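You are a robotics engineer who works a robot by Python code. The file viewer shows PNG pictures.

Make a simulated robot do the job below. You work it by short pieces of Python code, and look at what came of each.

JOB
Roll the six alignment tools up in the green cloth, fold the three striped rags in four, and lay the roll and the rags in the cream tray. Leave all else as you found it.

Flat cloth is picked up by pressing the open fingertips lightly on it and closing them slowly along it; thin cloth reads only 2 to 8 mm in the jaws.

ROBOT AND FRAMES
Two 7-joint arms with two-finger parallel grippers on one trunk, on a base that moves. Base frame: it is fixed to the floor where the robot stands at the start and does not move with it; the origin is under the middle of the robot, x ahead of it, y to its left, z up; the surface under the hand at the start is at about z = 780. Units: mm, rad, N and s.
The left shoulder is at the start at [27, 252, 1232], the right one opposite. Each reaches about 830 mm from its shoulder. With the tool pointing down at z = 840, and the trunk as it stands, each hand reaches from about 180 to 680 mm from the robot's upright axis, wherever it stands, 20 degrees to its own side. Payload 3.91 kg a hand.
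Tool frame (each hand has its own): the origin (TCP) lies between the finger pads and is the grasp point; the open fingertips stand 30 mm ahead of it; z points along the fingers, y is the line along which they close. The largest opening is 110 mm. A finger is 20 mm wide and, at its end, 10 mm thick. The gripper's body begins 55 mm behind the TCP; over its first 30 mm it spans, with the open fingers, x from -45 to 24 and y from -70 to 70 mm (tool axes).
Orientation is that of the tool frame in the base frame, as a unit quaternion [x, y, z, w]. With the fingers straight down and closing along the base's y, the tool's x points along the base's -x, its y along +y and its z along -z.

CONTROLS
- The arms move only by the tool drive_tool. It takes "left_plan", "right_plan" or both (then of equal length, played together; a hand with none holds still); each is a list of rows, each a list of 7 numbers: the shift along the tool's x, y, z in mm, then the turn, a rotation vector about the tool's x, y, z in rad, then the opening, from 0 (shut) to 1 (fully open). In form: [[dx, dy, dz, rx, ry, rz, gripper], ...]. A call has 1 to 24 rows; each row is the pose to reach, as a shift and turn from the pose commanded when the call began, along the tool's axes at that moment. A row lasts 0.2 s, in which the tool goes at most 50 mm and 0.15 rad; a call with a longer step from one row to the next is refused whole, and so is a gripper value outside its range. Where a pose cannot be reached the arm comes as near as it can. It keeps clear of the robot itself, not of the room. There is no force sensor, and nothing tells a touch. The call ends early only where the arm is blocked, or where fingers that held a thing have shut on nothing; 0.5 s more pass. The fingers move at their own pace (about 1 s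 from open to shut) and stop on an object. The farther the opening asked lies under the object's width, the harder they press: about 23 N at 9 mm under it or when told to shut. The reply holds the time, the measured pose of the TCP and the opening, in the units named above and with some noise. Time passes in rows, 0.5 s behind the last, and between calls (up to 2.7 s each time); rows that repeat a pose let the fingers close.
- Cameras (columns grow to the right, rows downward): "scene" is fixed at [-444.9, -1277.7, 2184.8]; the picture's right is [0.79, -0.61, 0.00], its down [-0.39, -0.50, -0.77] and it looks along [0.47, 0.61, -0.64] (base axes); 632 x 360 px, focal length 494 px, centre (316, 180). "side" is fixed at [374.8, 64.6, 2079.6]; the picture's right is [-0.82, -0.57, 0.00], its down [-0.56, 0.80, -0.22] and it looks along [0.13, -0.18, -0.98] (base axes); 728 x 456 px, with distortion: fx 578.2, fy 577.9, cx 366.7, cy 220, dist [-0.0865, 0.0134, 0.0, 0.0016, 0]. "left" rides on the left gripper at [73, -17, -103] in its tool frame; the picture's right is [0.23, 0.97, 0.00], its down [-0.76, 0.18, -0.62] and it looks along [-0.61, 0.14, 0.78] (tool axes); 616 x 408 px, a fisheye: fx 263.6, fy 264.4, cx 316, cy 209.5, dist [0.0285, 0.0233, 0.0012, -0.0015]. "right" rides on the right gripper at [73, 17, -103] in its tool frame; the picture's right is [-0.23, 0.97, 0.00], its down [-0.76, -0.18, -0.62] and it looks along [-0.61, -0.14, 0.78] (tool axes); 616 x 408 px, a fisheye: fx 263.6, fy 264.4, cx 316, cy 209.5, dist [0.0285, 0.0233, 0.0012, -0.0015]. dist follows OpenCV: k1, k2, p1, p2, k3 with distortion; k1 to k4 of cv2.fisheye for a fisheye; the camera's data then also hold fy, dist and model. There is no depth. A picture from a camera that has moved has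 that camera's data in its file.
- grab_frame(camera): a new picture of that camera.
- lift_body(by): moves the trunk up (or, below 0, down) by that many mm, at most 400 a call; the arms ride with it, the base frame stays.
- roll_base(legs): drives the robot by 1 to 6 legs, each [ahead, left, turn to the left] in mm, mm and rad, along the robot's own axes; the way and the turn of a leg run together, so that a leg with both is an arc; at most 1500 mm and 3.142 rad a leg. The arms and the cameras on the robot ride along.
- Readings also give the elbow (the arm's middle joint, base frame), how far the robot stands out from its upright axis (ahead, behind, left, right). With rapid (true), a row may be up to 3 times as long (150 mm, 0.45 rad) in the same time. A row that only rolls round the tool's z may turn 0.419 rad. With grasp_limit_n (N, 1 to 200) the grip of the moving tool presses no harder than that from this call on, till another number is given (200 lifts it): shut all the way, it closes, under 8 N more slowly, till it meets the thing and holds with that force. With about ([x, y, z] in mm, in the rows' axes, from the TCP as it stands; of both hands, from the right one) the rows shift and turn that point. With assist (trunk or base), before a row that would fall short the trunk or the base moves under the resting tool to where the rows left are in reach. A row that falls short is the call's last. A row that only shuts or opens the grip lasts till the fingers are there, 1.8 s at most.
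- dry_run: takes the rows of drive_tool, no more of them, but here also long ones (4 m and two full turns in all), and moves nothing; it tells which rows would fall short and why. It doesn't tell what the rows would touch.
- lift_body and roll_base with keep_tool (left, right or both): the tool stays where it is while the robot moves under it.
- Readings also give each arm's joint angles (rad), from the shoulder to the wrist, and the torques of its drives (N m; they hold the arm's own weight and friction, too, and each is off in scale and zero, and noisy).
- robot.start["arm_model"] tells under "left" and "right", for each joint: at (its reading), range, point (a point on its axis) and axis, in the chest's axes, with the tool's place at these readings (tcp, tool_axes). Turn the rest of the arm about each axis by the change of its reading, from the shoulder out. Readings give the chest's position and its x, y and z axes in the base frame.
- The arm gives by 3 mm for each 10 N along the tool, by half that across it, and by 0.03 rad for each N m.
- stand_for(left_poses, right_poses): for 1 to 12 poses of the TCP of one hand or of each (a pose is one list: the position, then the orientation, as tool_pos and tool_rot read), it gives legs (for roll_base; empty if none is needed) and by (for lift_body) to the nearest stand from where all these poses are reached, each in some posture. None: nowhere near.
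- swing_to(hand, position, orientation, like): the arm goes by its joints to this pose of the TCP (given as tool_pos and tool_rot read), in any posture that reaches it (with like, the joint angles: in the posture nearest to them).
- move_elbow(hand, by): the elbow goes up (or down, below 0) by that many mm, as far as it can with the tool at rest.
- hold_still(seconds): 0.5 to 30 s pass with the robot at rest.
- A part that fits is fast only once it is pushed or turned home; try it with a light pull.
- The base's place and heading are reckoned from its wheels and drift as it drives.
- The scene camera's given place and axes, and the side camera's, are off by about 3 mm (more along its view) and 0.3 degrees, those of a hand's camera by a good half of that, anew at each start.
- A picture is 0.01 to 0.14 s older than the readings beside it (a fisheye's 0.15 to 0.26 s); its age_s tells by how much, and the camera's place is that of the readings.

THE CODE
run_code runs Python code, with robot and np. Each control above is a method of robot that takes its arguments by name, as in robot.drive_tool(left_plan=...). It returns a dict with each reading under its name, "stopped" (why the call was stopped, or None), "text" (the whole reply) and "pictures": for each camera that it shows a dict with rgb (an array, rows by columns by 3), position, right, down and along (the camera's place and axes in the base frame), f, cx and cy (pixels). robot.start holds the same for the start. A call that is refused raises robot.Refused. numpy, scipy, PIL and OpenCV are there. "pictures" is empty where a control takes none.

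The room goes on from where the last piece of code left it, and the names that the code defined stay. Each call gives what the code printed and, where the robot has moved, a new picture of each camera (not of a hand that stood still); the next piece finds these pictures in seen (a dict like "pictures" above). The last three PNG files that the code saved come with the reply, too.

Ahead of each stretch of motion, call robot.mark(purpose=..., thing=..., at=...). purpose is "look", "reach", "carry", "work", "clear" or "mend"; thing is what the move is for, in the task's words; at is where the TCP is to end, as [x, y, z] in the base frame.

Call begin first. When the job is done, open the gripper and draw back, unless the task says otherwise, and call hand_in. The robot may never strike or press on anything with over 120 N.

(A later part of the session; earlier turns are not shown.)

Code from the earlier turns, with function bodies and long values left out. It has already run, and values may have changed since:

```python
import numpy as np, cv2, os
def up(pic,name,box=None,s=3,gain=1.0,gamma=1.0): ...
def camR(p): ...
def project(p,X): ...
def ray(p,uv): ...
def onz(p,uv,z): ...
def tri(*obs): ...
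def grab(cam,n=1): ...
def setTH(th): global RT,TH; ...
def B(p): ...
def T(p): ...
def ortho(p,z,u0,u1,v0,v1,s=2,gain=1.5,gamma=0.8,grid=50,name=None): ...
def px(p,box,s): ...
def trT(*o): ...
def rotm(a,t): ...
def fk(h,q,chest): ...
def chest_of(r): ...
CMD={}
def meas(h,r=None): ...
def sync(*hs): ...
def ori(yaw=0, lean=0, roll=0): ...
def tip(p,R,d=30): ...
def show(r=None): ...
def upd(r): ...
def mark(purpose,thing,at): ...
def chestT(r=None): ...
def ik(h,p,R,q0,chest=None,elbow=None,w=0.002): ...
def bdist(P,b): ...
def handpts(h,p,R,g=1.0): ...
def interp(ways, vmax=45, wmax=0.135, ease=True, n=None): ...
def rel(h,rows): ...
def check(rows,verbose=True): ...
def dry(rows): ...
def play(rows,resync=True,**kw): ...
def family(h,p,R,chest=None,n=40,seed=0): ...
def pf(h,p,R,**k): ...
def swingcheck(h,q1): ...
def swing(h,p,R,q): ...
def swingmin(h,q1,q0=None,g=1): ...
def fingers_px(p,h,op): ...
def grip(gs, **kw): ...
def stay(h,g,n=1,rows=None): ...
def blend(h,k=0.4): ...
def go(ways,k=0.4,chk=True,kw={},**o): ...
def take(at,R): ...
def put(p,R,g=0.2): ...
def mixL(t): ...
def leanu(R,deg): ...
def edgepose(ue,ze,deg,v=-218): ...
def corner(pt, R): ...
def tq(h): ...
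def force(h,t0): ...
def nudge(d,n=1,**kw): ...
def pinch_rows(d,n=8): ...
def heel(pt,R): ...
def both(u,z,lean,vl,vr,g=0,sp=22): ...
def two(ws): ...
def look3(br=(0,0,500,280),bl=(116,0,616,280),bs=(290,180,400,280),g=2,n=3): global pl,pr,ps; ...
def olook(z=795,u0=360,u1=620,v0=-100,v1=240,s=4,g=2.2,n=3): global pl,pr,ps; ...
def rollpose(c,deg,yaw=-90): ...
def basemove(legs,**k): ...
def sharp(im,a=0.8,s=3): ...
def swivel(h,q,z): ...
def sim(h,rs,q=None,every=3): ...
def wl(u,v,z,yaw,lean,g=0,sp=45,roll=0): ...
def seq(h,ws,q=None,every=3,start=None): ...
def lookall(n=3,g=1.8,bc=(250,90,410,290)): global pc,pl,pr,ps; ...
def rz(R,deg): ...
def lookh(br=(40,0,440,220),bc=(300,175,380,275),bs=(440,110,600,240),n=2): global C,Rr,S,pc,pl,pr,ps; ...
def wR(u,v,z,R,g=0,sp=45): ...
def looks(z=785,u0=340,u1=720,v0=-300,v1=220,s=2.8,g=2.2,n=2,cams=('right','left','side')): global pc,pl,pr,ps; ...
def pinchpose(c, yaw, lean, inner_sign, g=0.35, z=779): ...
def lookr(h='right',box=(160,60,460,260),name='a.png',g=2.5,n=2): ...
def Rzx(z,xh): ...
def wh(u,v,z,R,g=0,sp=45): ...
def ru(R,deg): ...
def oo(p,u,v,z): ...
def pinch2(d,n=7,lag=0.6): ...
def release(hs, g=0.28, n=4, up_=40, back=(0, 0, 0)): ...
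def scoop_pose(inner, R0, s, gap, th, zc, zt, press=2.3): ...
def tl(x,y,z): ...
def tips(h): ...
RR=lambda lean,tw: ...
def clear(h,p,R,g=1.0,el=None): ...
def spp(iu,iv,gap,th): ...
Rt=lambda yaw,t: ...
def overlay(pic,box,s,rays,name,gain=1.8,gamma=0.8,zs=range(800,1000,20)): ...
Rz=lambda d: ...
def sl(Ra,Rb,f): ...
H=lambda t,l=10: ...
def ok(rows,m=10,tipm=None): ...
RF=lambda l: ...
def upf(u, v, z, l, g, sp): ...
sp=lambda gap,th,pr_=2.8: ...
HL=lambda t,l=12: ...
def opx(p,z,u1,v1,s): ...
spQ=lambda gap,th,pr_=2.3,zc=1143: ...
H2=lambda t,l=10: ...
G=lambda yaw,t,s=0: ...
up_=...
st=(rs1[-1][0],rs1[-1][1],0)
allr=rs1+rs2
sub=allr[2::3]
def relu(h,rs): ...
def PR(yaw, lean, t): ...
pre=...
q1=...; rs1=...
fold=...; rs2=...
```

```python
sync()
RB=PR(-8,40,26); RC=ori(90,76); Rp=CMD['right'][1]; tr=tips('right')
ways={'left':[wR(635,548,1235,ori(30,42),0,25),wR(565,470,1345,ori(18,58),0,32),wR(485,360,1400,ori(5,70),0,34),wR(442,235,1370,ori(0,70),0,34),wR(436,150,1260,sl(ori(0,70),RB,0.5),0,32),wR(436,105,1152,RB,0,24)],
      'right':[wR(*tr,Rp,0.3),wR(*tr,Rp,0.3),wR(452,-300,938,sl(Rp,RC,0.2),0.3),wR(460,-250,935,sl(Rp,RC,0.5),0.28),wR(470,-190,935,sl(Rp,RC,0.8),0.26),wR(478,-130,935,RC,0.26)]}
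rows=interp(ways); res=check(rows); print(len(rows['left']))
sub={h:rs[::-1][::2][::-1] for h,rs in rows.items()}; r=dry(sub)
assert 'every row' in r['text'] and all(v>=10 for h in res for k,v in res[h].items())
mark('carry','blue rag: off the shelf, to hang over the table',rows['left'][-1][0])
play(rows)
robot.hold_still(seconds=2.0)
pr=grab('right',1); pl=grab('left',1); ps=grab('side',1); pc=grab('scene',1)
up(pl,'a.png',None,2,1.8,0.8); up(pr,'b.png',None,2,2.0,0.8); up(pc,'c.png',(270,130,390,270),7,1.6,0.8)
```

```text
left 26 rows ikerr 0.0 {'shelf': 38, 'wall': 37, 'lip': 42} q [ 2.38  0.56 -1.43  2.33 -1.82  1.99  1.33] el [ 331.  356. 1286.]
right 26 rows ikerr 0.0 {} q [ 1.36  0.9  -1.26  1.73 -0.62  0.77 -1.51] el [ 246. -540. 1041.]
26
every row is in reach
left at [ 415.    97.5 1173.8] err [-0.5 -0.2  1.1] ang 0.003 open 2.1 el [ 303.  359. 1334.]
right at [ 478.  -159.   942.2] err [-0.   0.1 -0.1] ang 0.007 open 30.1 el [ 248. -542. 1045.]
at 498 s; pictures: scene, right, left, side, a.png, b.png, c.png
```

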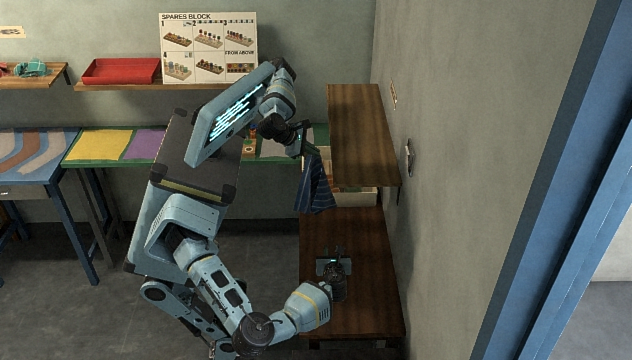

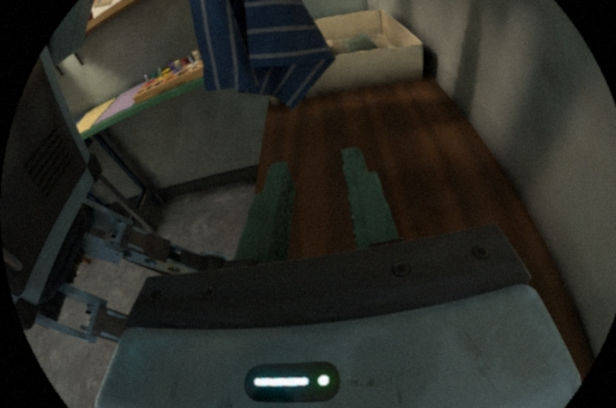

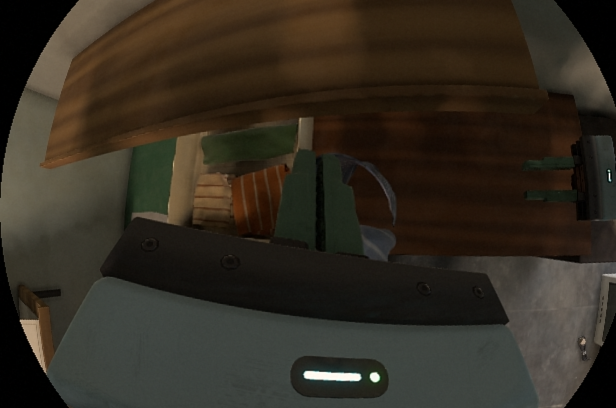

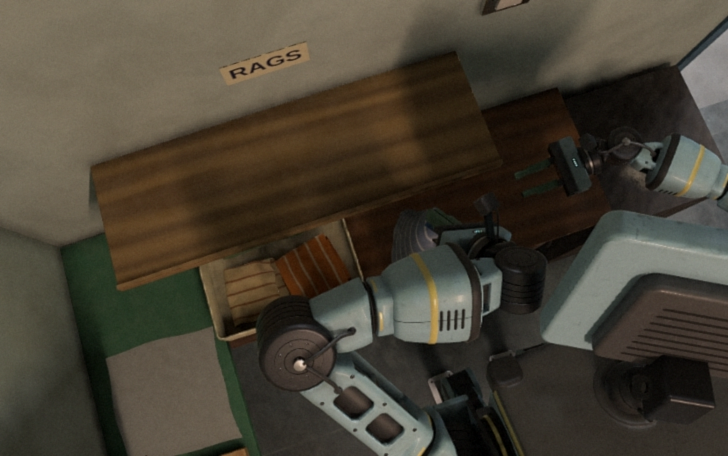

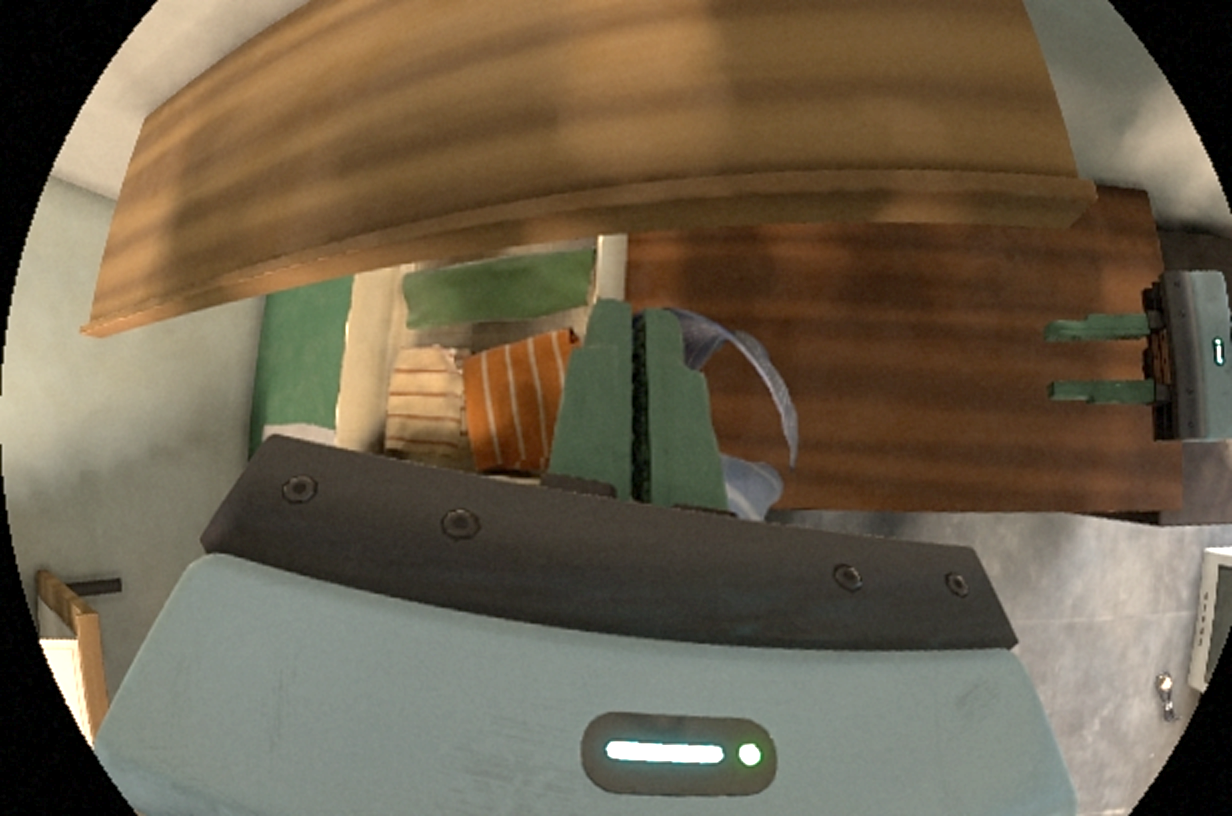

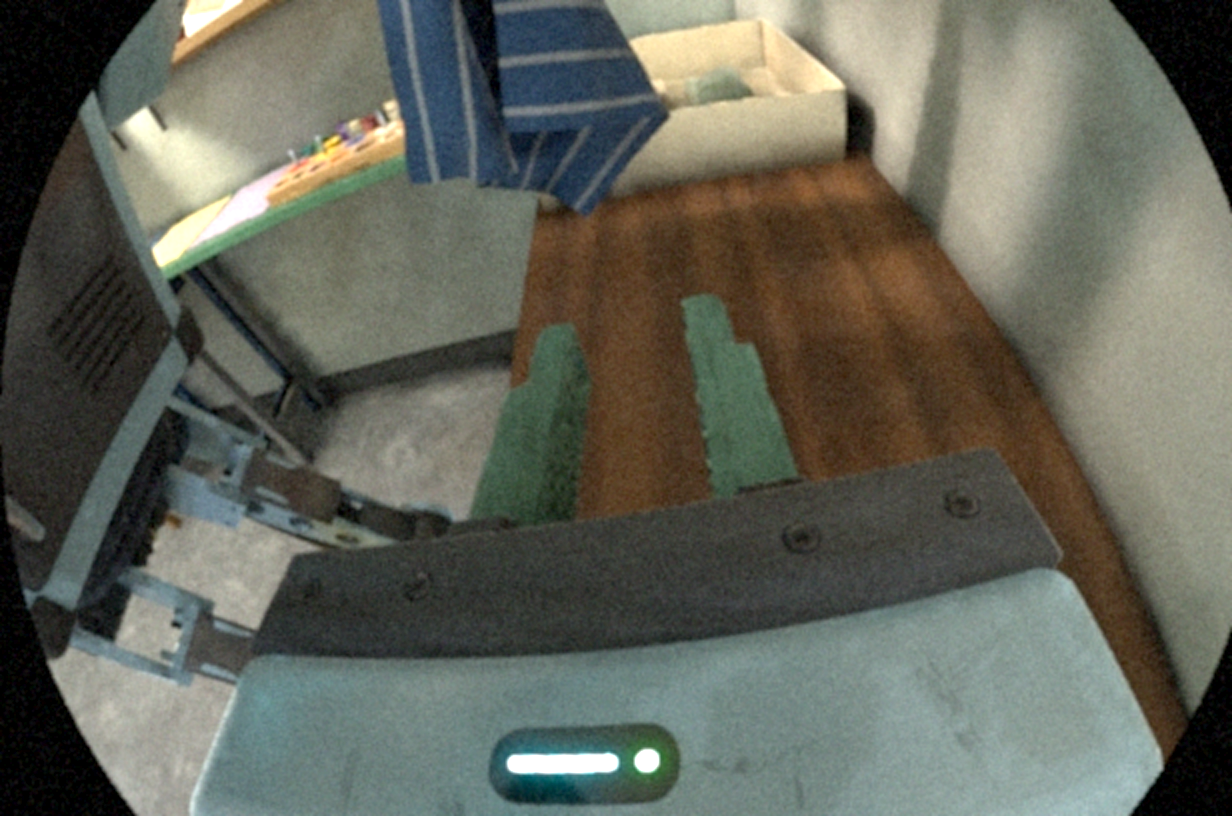

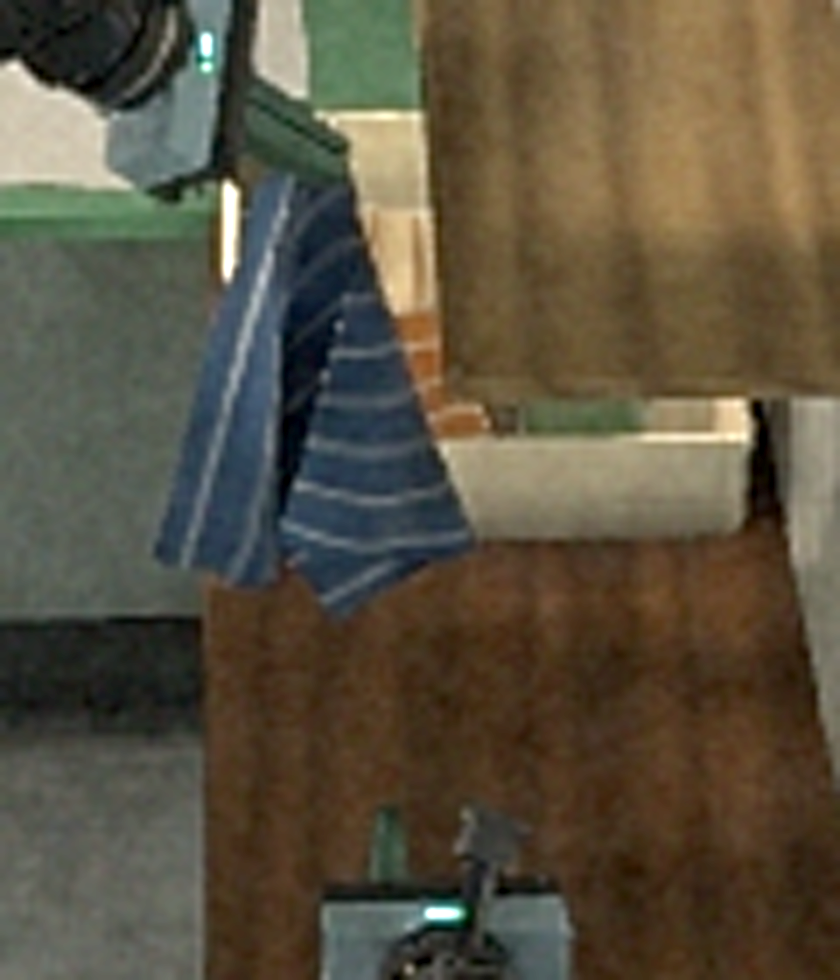

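```python
pr=grab('right',3); pl=grab('left',3); ps=grab('side',3); pc=grab('scene',3)
up(pl,'a.png',(315,140,425,270),8,2.2,0.8); up(pr,'b.png',(180,0,350,120),7,2.4,0.8); up(pc,'c.png',(288,145,348,225),14,1.8,0.8)
```

```text
at 502 s; pictures: a.png, b.png, c.png
```

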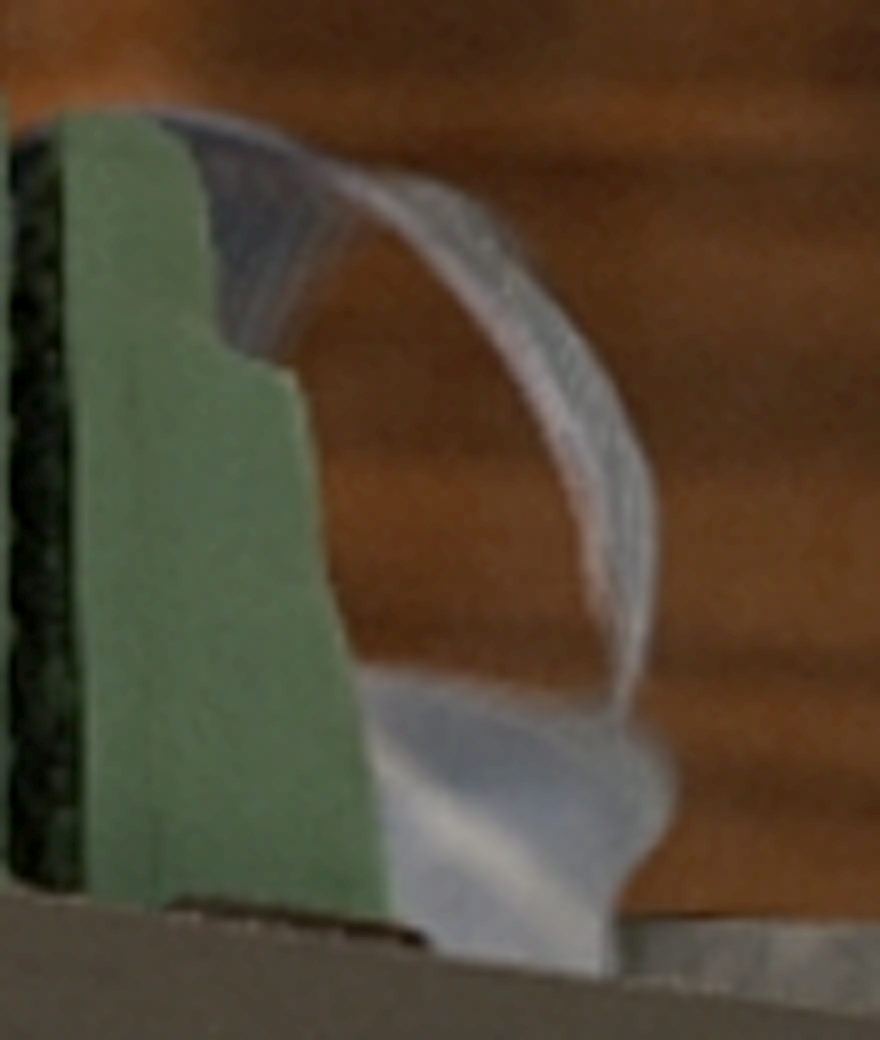

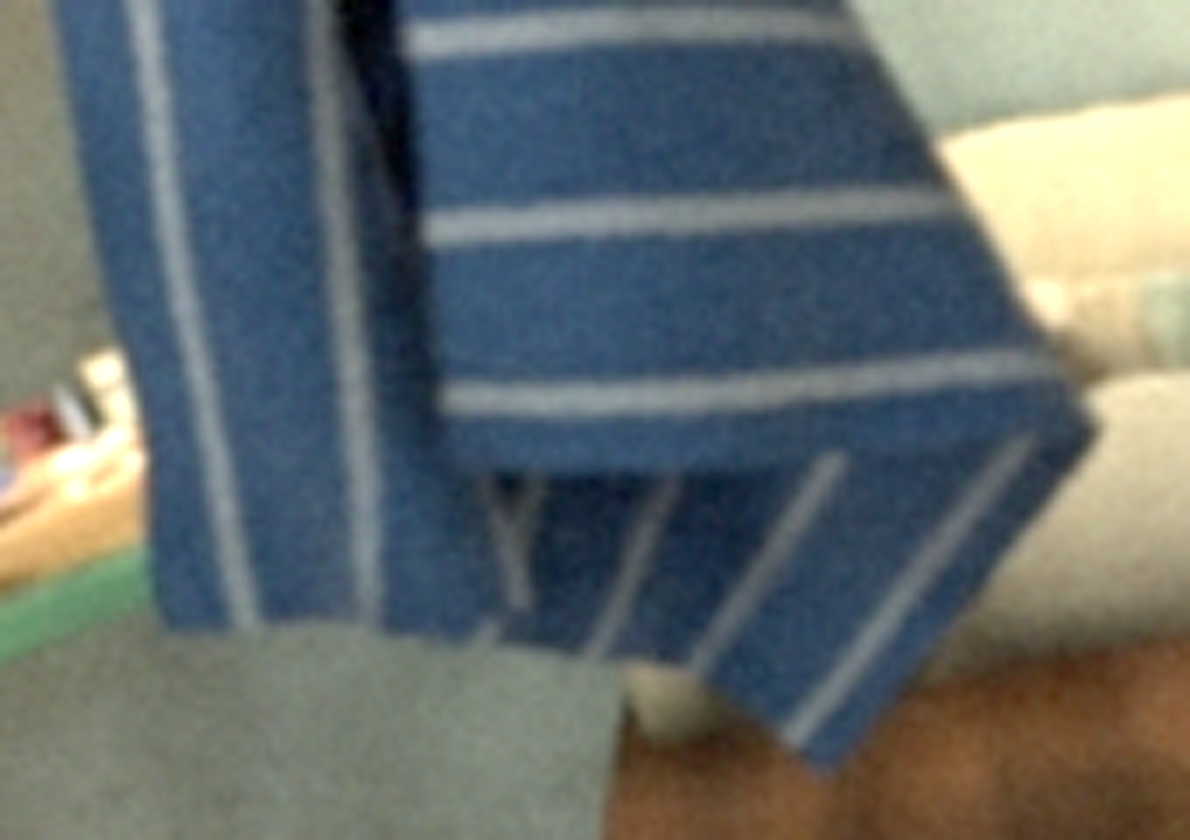

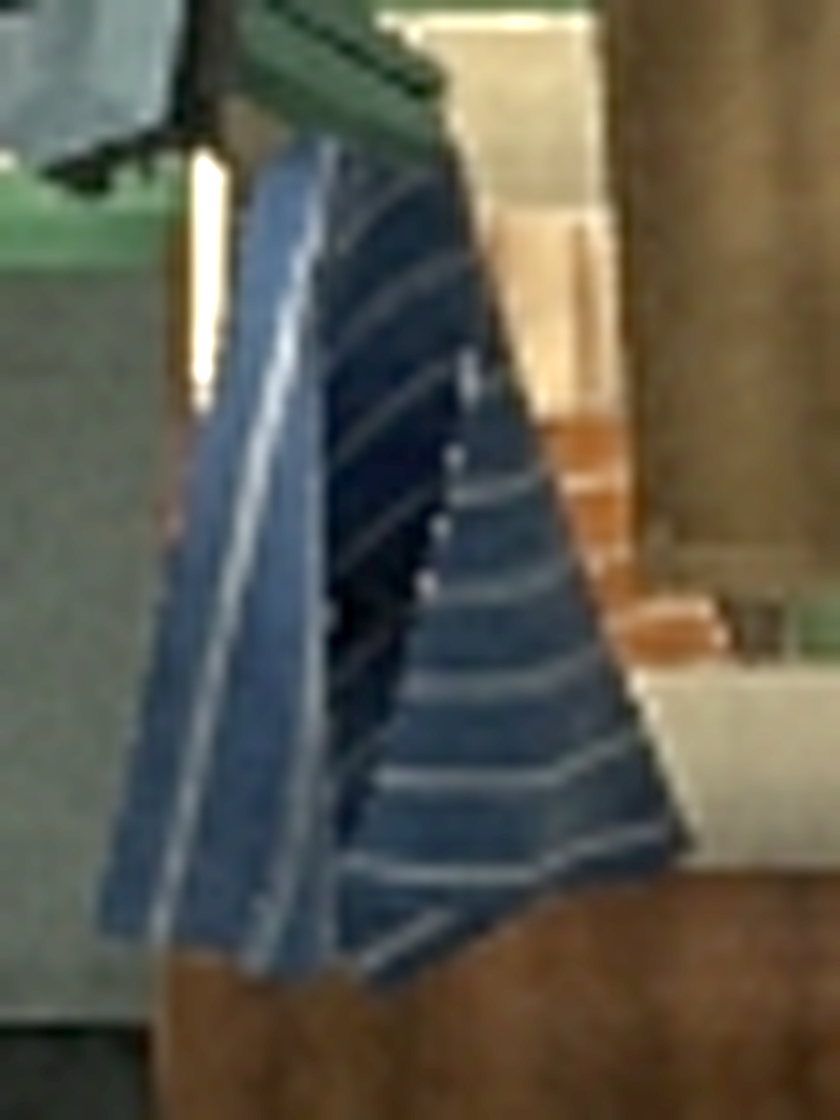

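```python
pr=grab('right',2); pl=grab('left',2); pc=grab('scene',2); ps=grab('side',2)
up(pl,'a.png',(315,140,425,270),8,2.2,0.8); up(pr,'b.png',(180,0,350,120),7,2.4,0.8); up(pc,'c.png',(288,145,348,225),14,1.8,0.8)
```

```text
at 502 s; pictures: a.png, b.png, c.png
```

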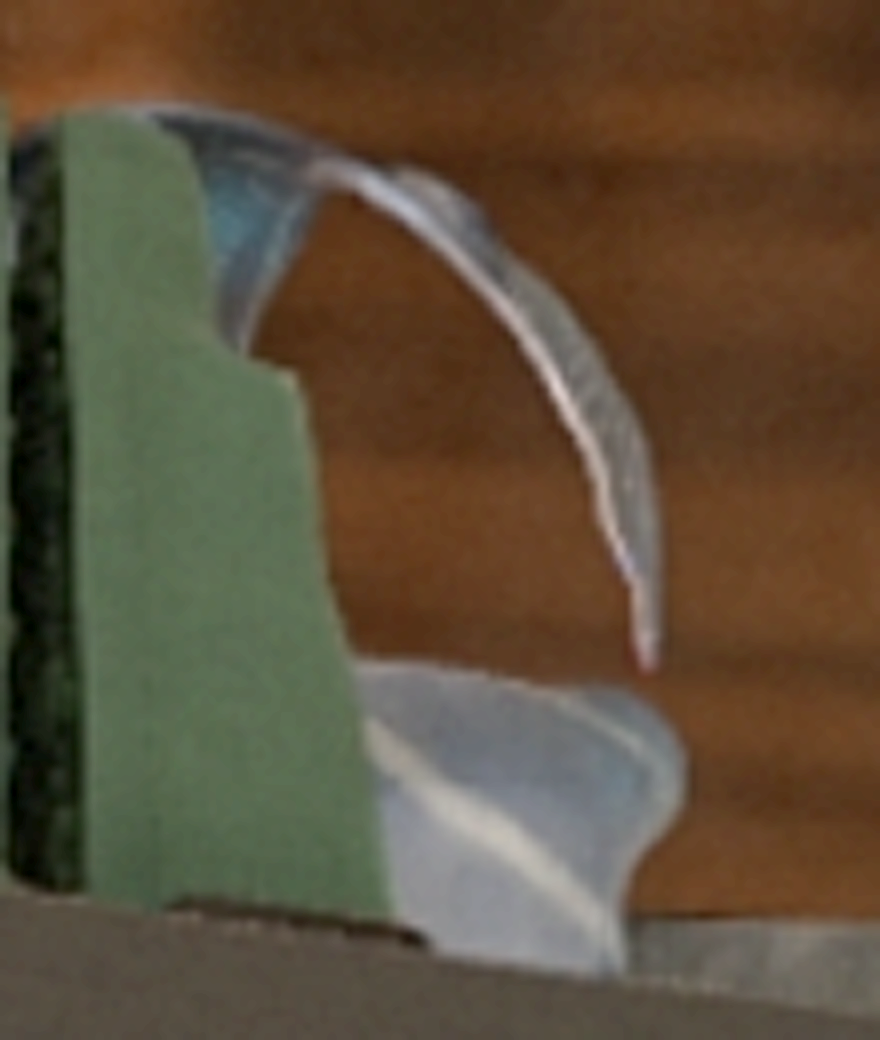

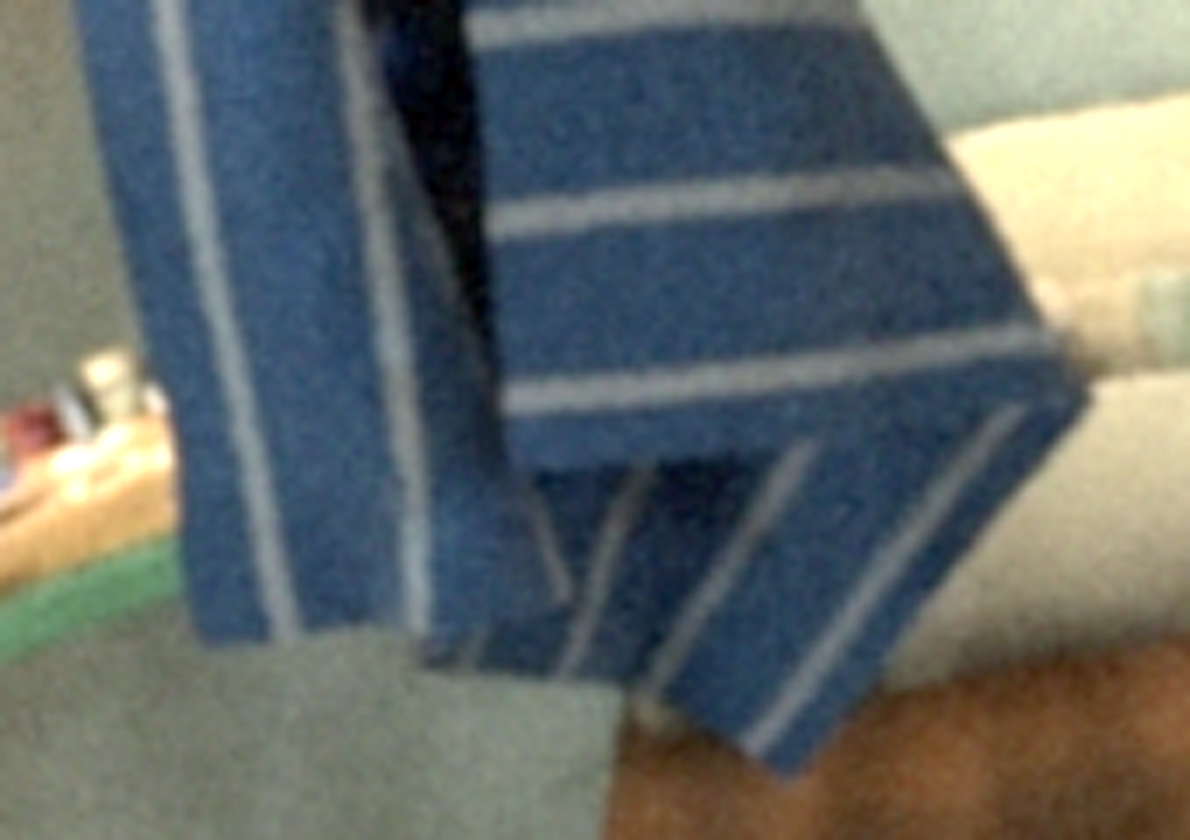

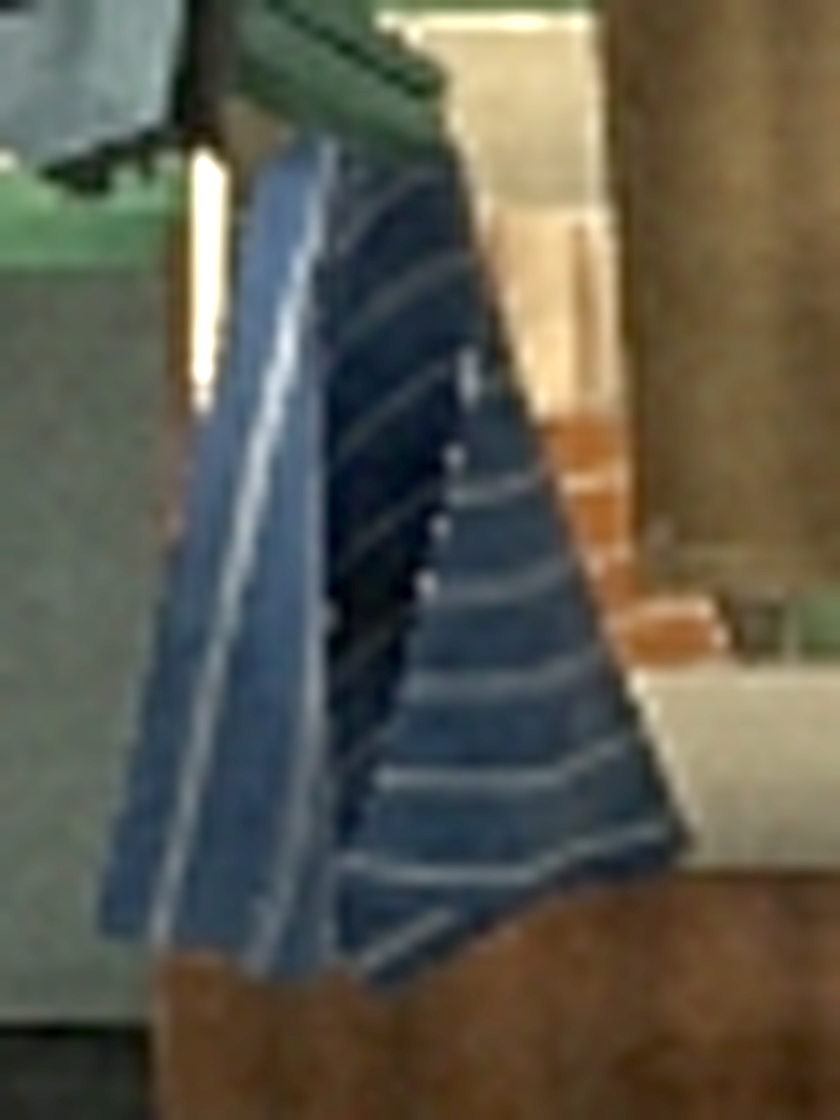

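```python
L=px(pl,(315,140,425,270),8); Rr=px(pr,(180,0,350,120),7); S=px(pc,(288,145,348,225),14)
print('D',trT(L(648,672),Rr(505,475)))
print('C',trT(Rr(200,645),S(98,935)))
print('A',trT(Rr(790,780),S(375,990)))
print('far bulge',trT(Rr(1090,395),S(692,848)))
print('near bulge',trT(L(686,775),Rr(425,635)))
print([T(onz(*L(*q),915)).round() for q in ((648,672),(655,520),(600,370),(500,245),(400,170))])
for tp,yaw,ln,t in [((436,130,1152),25,35,12),((436,140,1152),35,35,10),((430,150,1152),45,35,10),((430,150,1152),45,30,20),((430,150,1152),20,40,26)]:
    R=PR(yaw,ln,t); rr=interp({'left':[wR(*tp,R,0,25)]}); print(tp,yaw,ln,t,R[:,2].round(2)); check(rr); print('   ',robot.dry_run(left_plan=rel('left',rr['left']))['text'][:150])
```

```text
D (array([413.1,  59.4, 936.2]), [[-0.1, -0.4], [-0.5, 0.2]])
C (array([348.3,  60.6, 923. ]), [[-0.5, 0.9], [0.2, -0.3]])
A (array([423.8, 162.9, 804.5]), [[-0.7, 0.7], [0.4, -0.2]])
far bulge (array([510.5, 109.3, 906.3]), [[-1.5, 0.3], [0.5, -0.0]])
near bulge (array([393.8,  51.6, 915.7]), [[0.3, 1.0], [1.1, -0.5]])
[array([413.,  59., 915.]), array([440.,  58., 915.]), array([467.,  68., 915.]), array([490.,  87., 915.]), array([505., 105., 915.])]
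(436, 130, 1152) 25 35 12 [ 0.45  0.4  -0.8 ]
left 6 rows ikerr 0.0 {'shelf': 40, 'lip': 37} q [ 2.58  0.54 -1.64  2.13 -1.52  1.92  1.86] el [ 309.  350. 1333.]
    every row is in reach
(436, 140, 1152) 35 35 10 [ 0.39  0.45 -0.81]
left 8 rows ikerr 0.0 {'shelf': 39, 'lip': 36} q [ 2.58  0.53 -1.66  2.09 -1.48  1.95  2.  ] el [ 310.  348. 1333.]
    every row is in reach
(430, 150, 1152) 45 35 10 [ 0.3   0.51 -0.81]
left 9 rows ikerr 0.0 {'shelf': 43, 'lip': 40} q [ 2.6   0.51 -1.71  2.05 -1.41  1.99  2.14] el [ 308.  342. 1340.]
    every row is in reach
(430, 150, 1152) 45 30 20 [ 0.14  0.56 -0.81]
left 9 rows ikerr 0.0 {'shelf': 42, 'lip': 39} q [ 2.66  0.44 -1.83  1.91 -1.27  1.99  2.  ] el [ 308.  320. 1356.]
    every row is in reach
(430, 150, 1152) 20 40 26 [ 0.49  0.54 -0.69]
left 5 rows ikerr 0.0 {'shelf': 45, 'lip': 42} q [ 2.63  0.49 -1.74  2.19 -1.56  1.99  1.72] el [ 305.  337. 1348.]
    every row is in reach
at 502 s; pictures: scene, side
```

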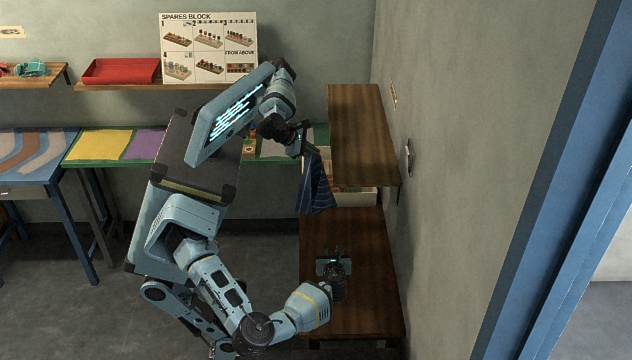

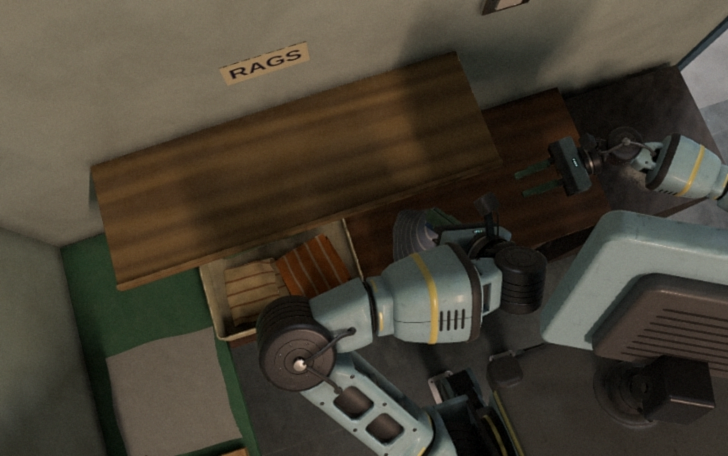

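```python
sync()
RB=PR(38,36,10)
ways={'left':[wR(432,135,1152,RB,0,25)],'right':[wR(455,-55,948,ori(76,76),0.28,25)]}
rows=interp(ways,wmax=0.08); ok(rows,tipm=20)
mark('work','blue rag: turn it so that the next corner faces the right hand',rows['left'][-1][0])
play(rows)
robot.hold_still(seconds=2.5)
pr=grab('right',1); pl=grab('left',1); pc=grab('scene',1); ps=grab('side',1)
up(pl,'a.png',(260,100,460,290),6,2.2,0.8); up(pr,'b.png',(150,0,430,200),4.5,2.4,0.8); up(pc,'c.png',(285,135,355,235),11,1.8,0.8)
```

```text
left 12 rows ikerr 0.0 {'shelf': 43, 'lip': 39} q [ 2.58  0.49 -1.67  2.08 -1.46  1.98  2.07] el [ 313.  337. 1336.]
right 12 rows ikerr 0.0 {} q [ 1.6   0.87 -1.64  2.04 -0.77  0.11 -1.22] el [ 274. -533. 1075.]
left at [ 420.4  121.  1176.2] err [-0.3  0.2  0.3] ang 0.001 open 2.1 el [ 297.  333. 1361.]
right at [447.5 -82.9 955.2] err [-0.5  0.4 -0.1] ang 0.002 open 30.1 el [ 274. -533. 1074.]
at 509 s; pictures: scene, right, left, side, a.png, b.png, c.png
```

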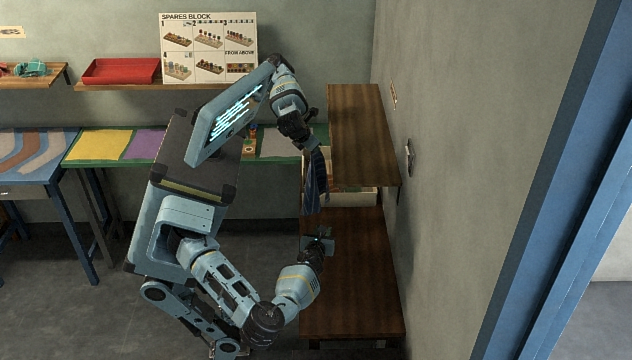

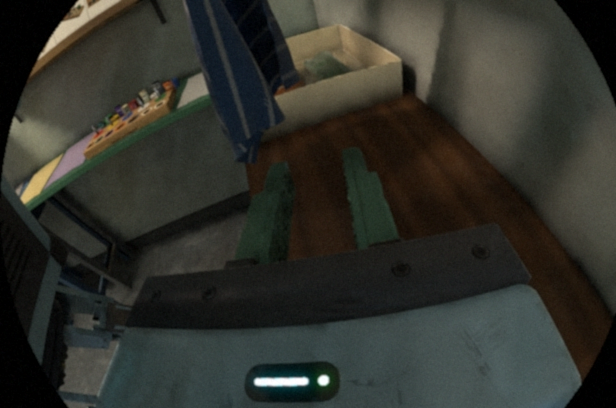

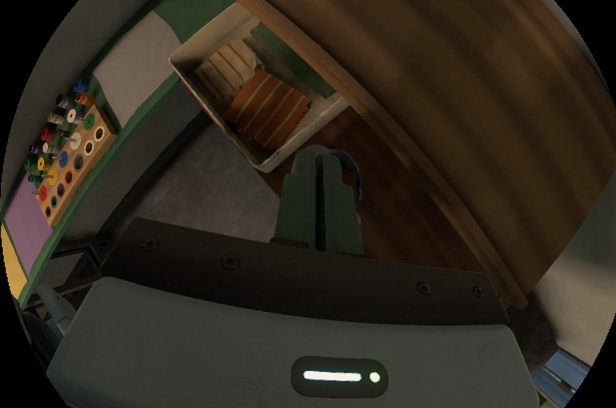

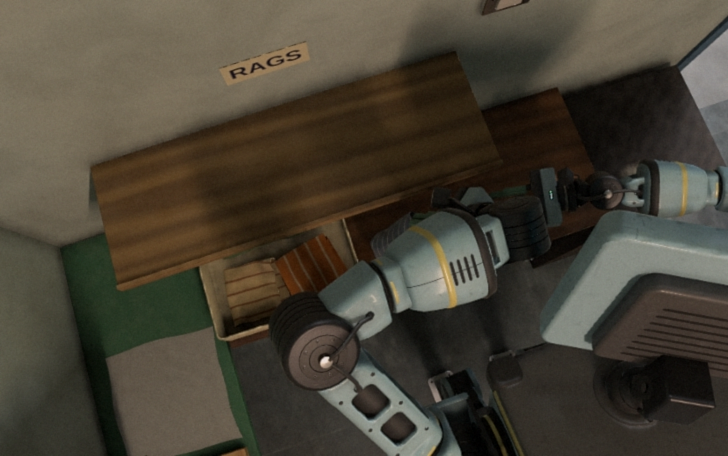

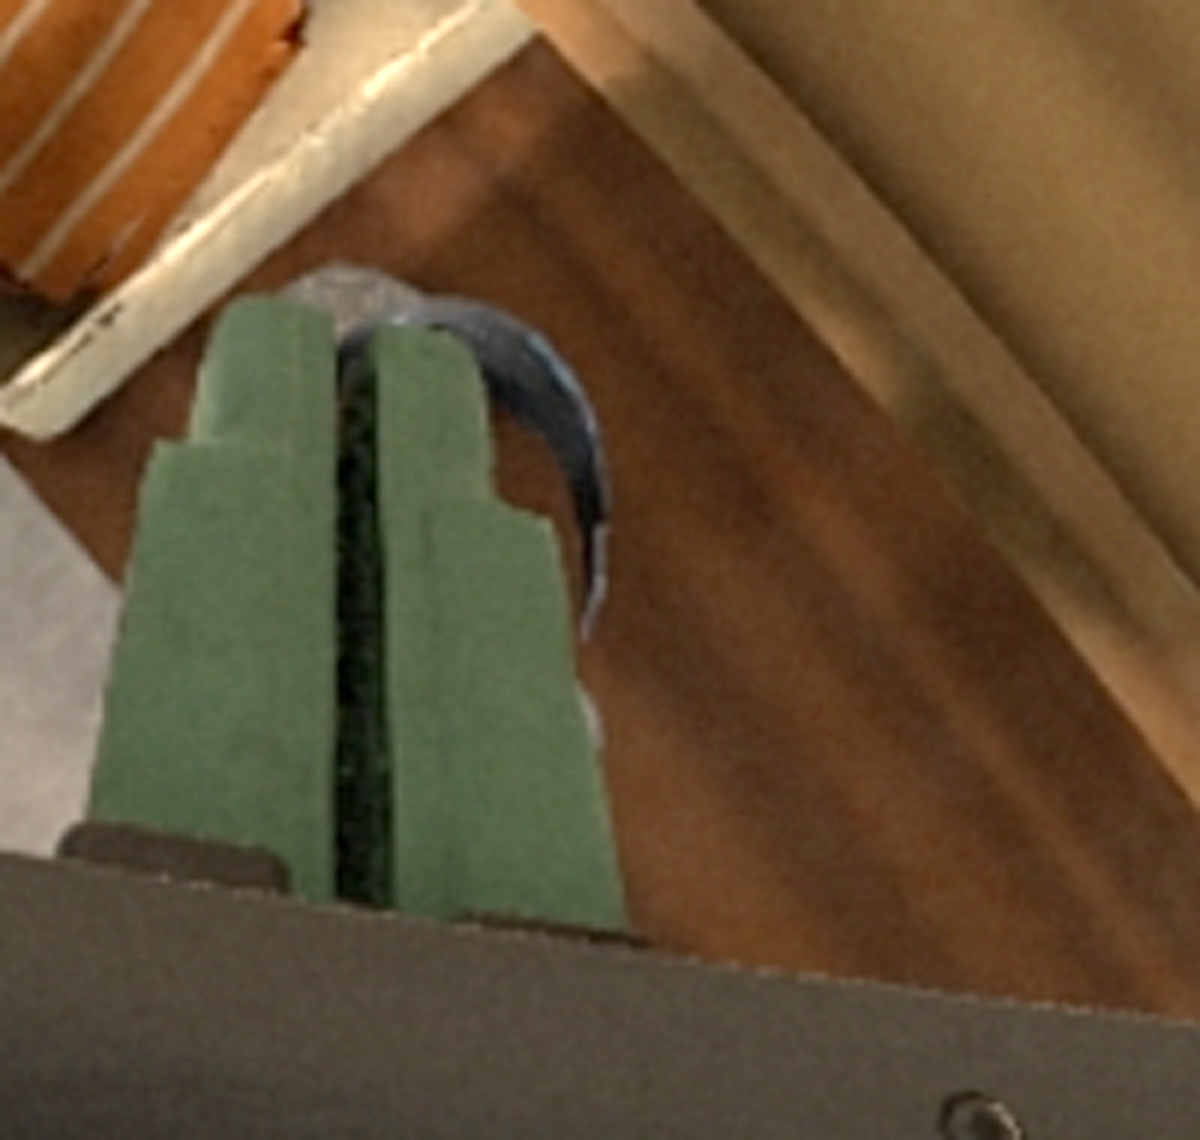

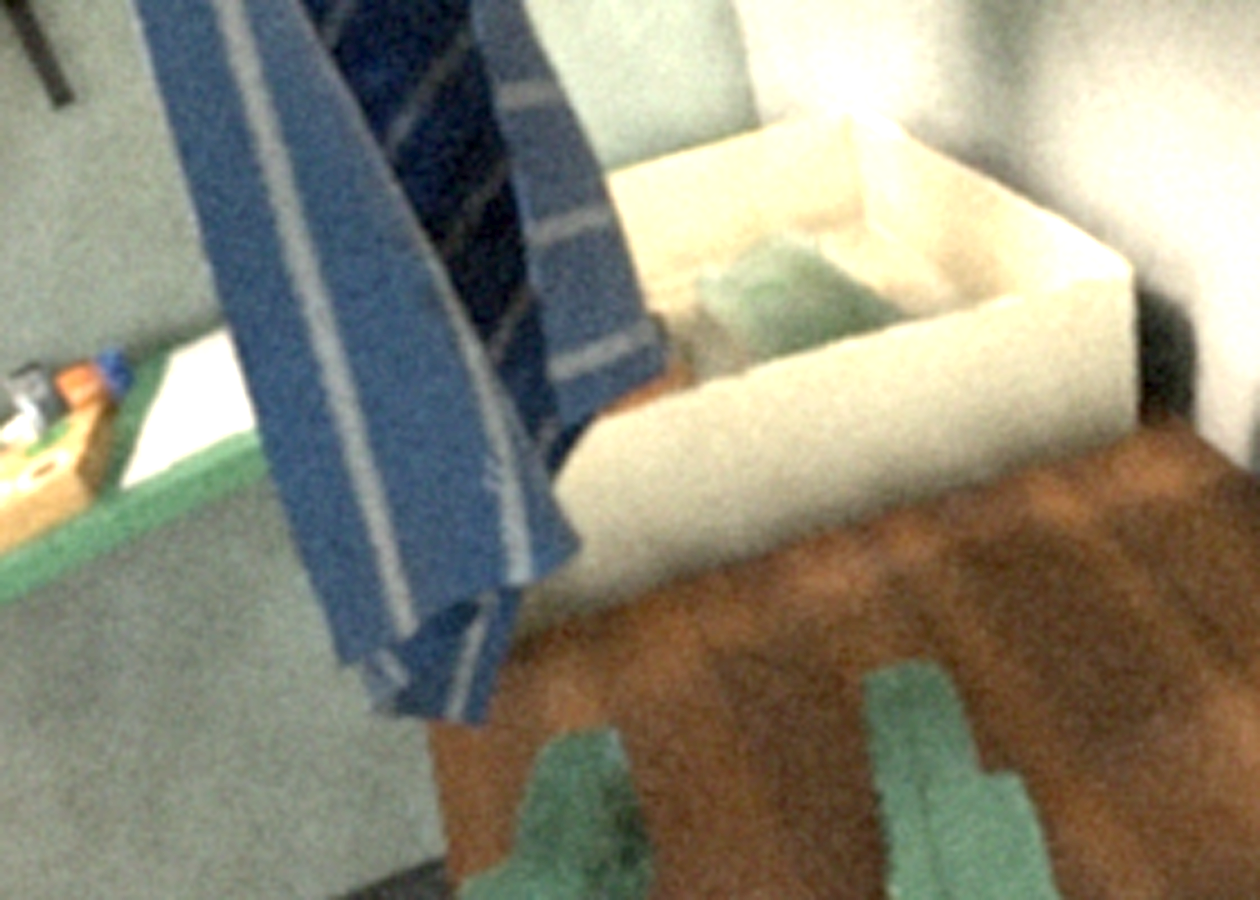

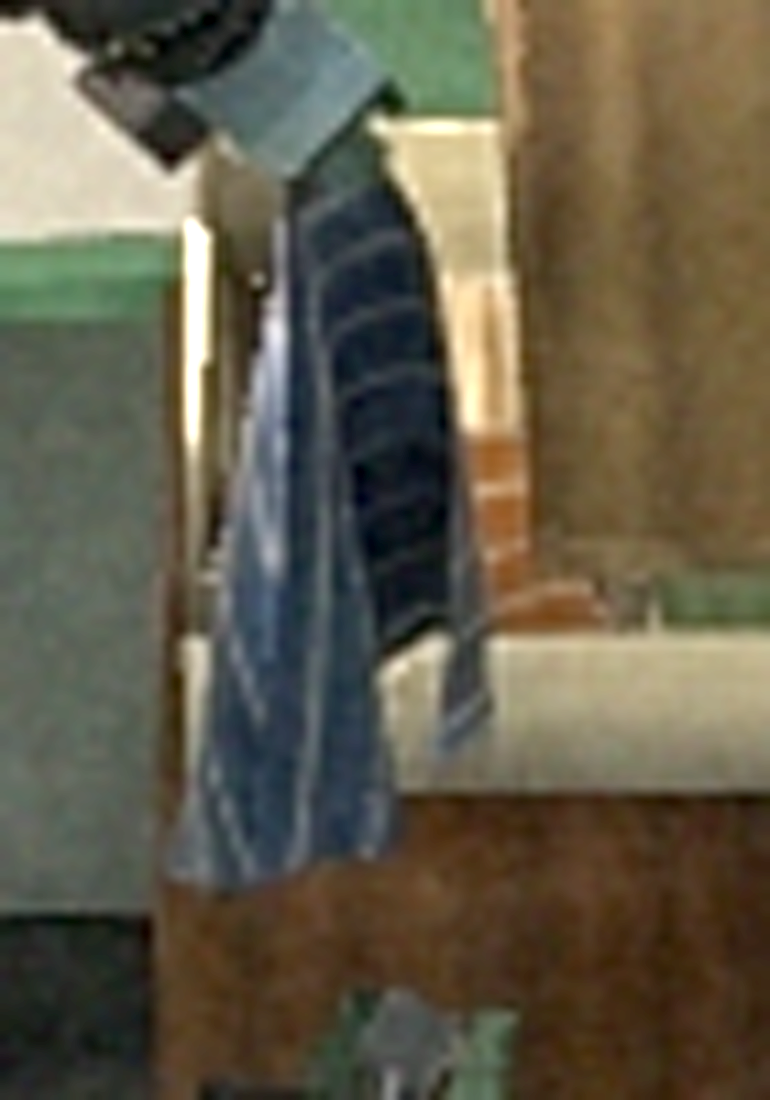

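```python
pr=grab('right',2); pl=grab('left',2); pc=grab('scene',2)
up(pl,'a.png',(300,135,390,245),10,2.4,0.8); up(pr,'b.png',(190,0,340,175),6.5,2.2,0.8); up(pc,'c.png',(295,160,340,222),17,1.8,0.8)
```

```text
at 509 s; pictures: a.png, b.png, c.png
```

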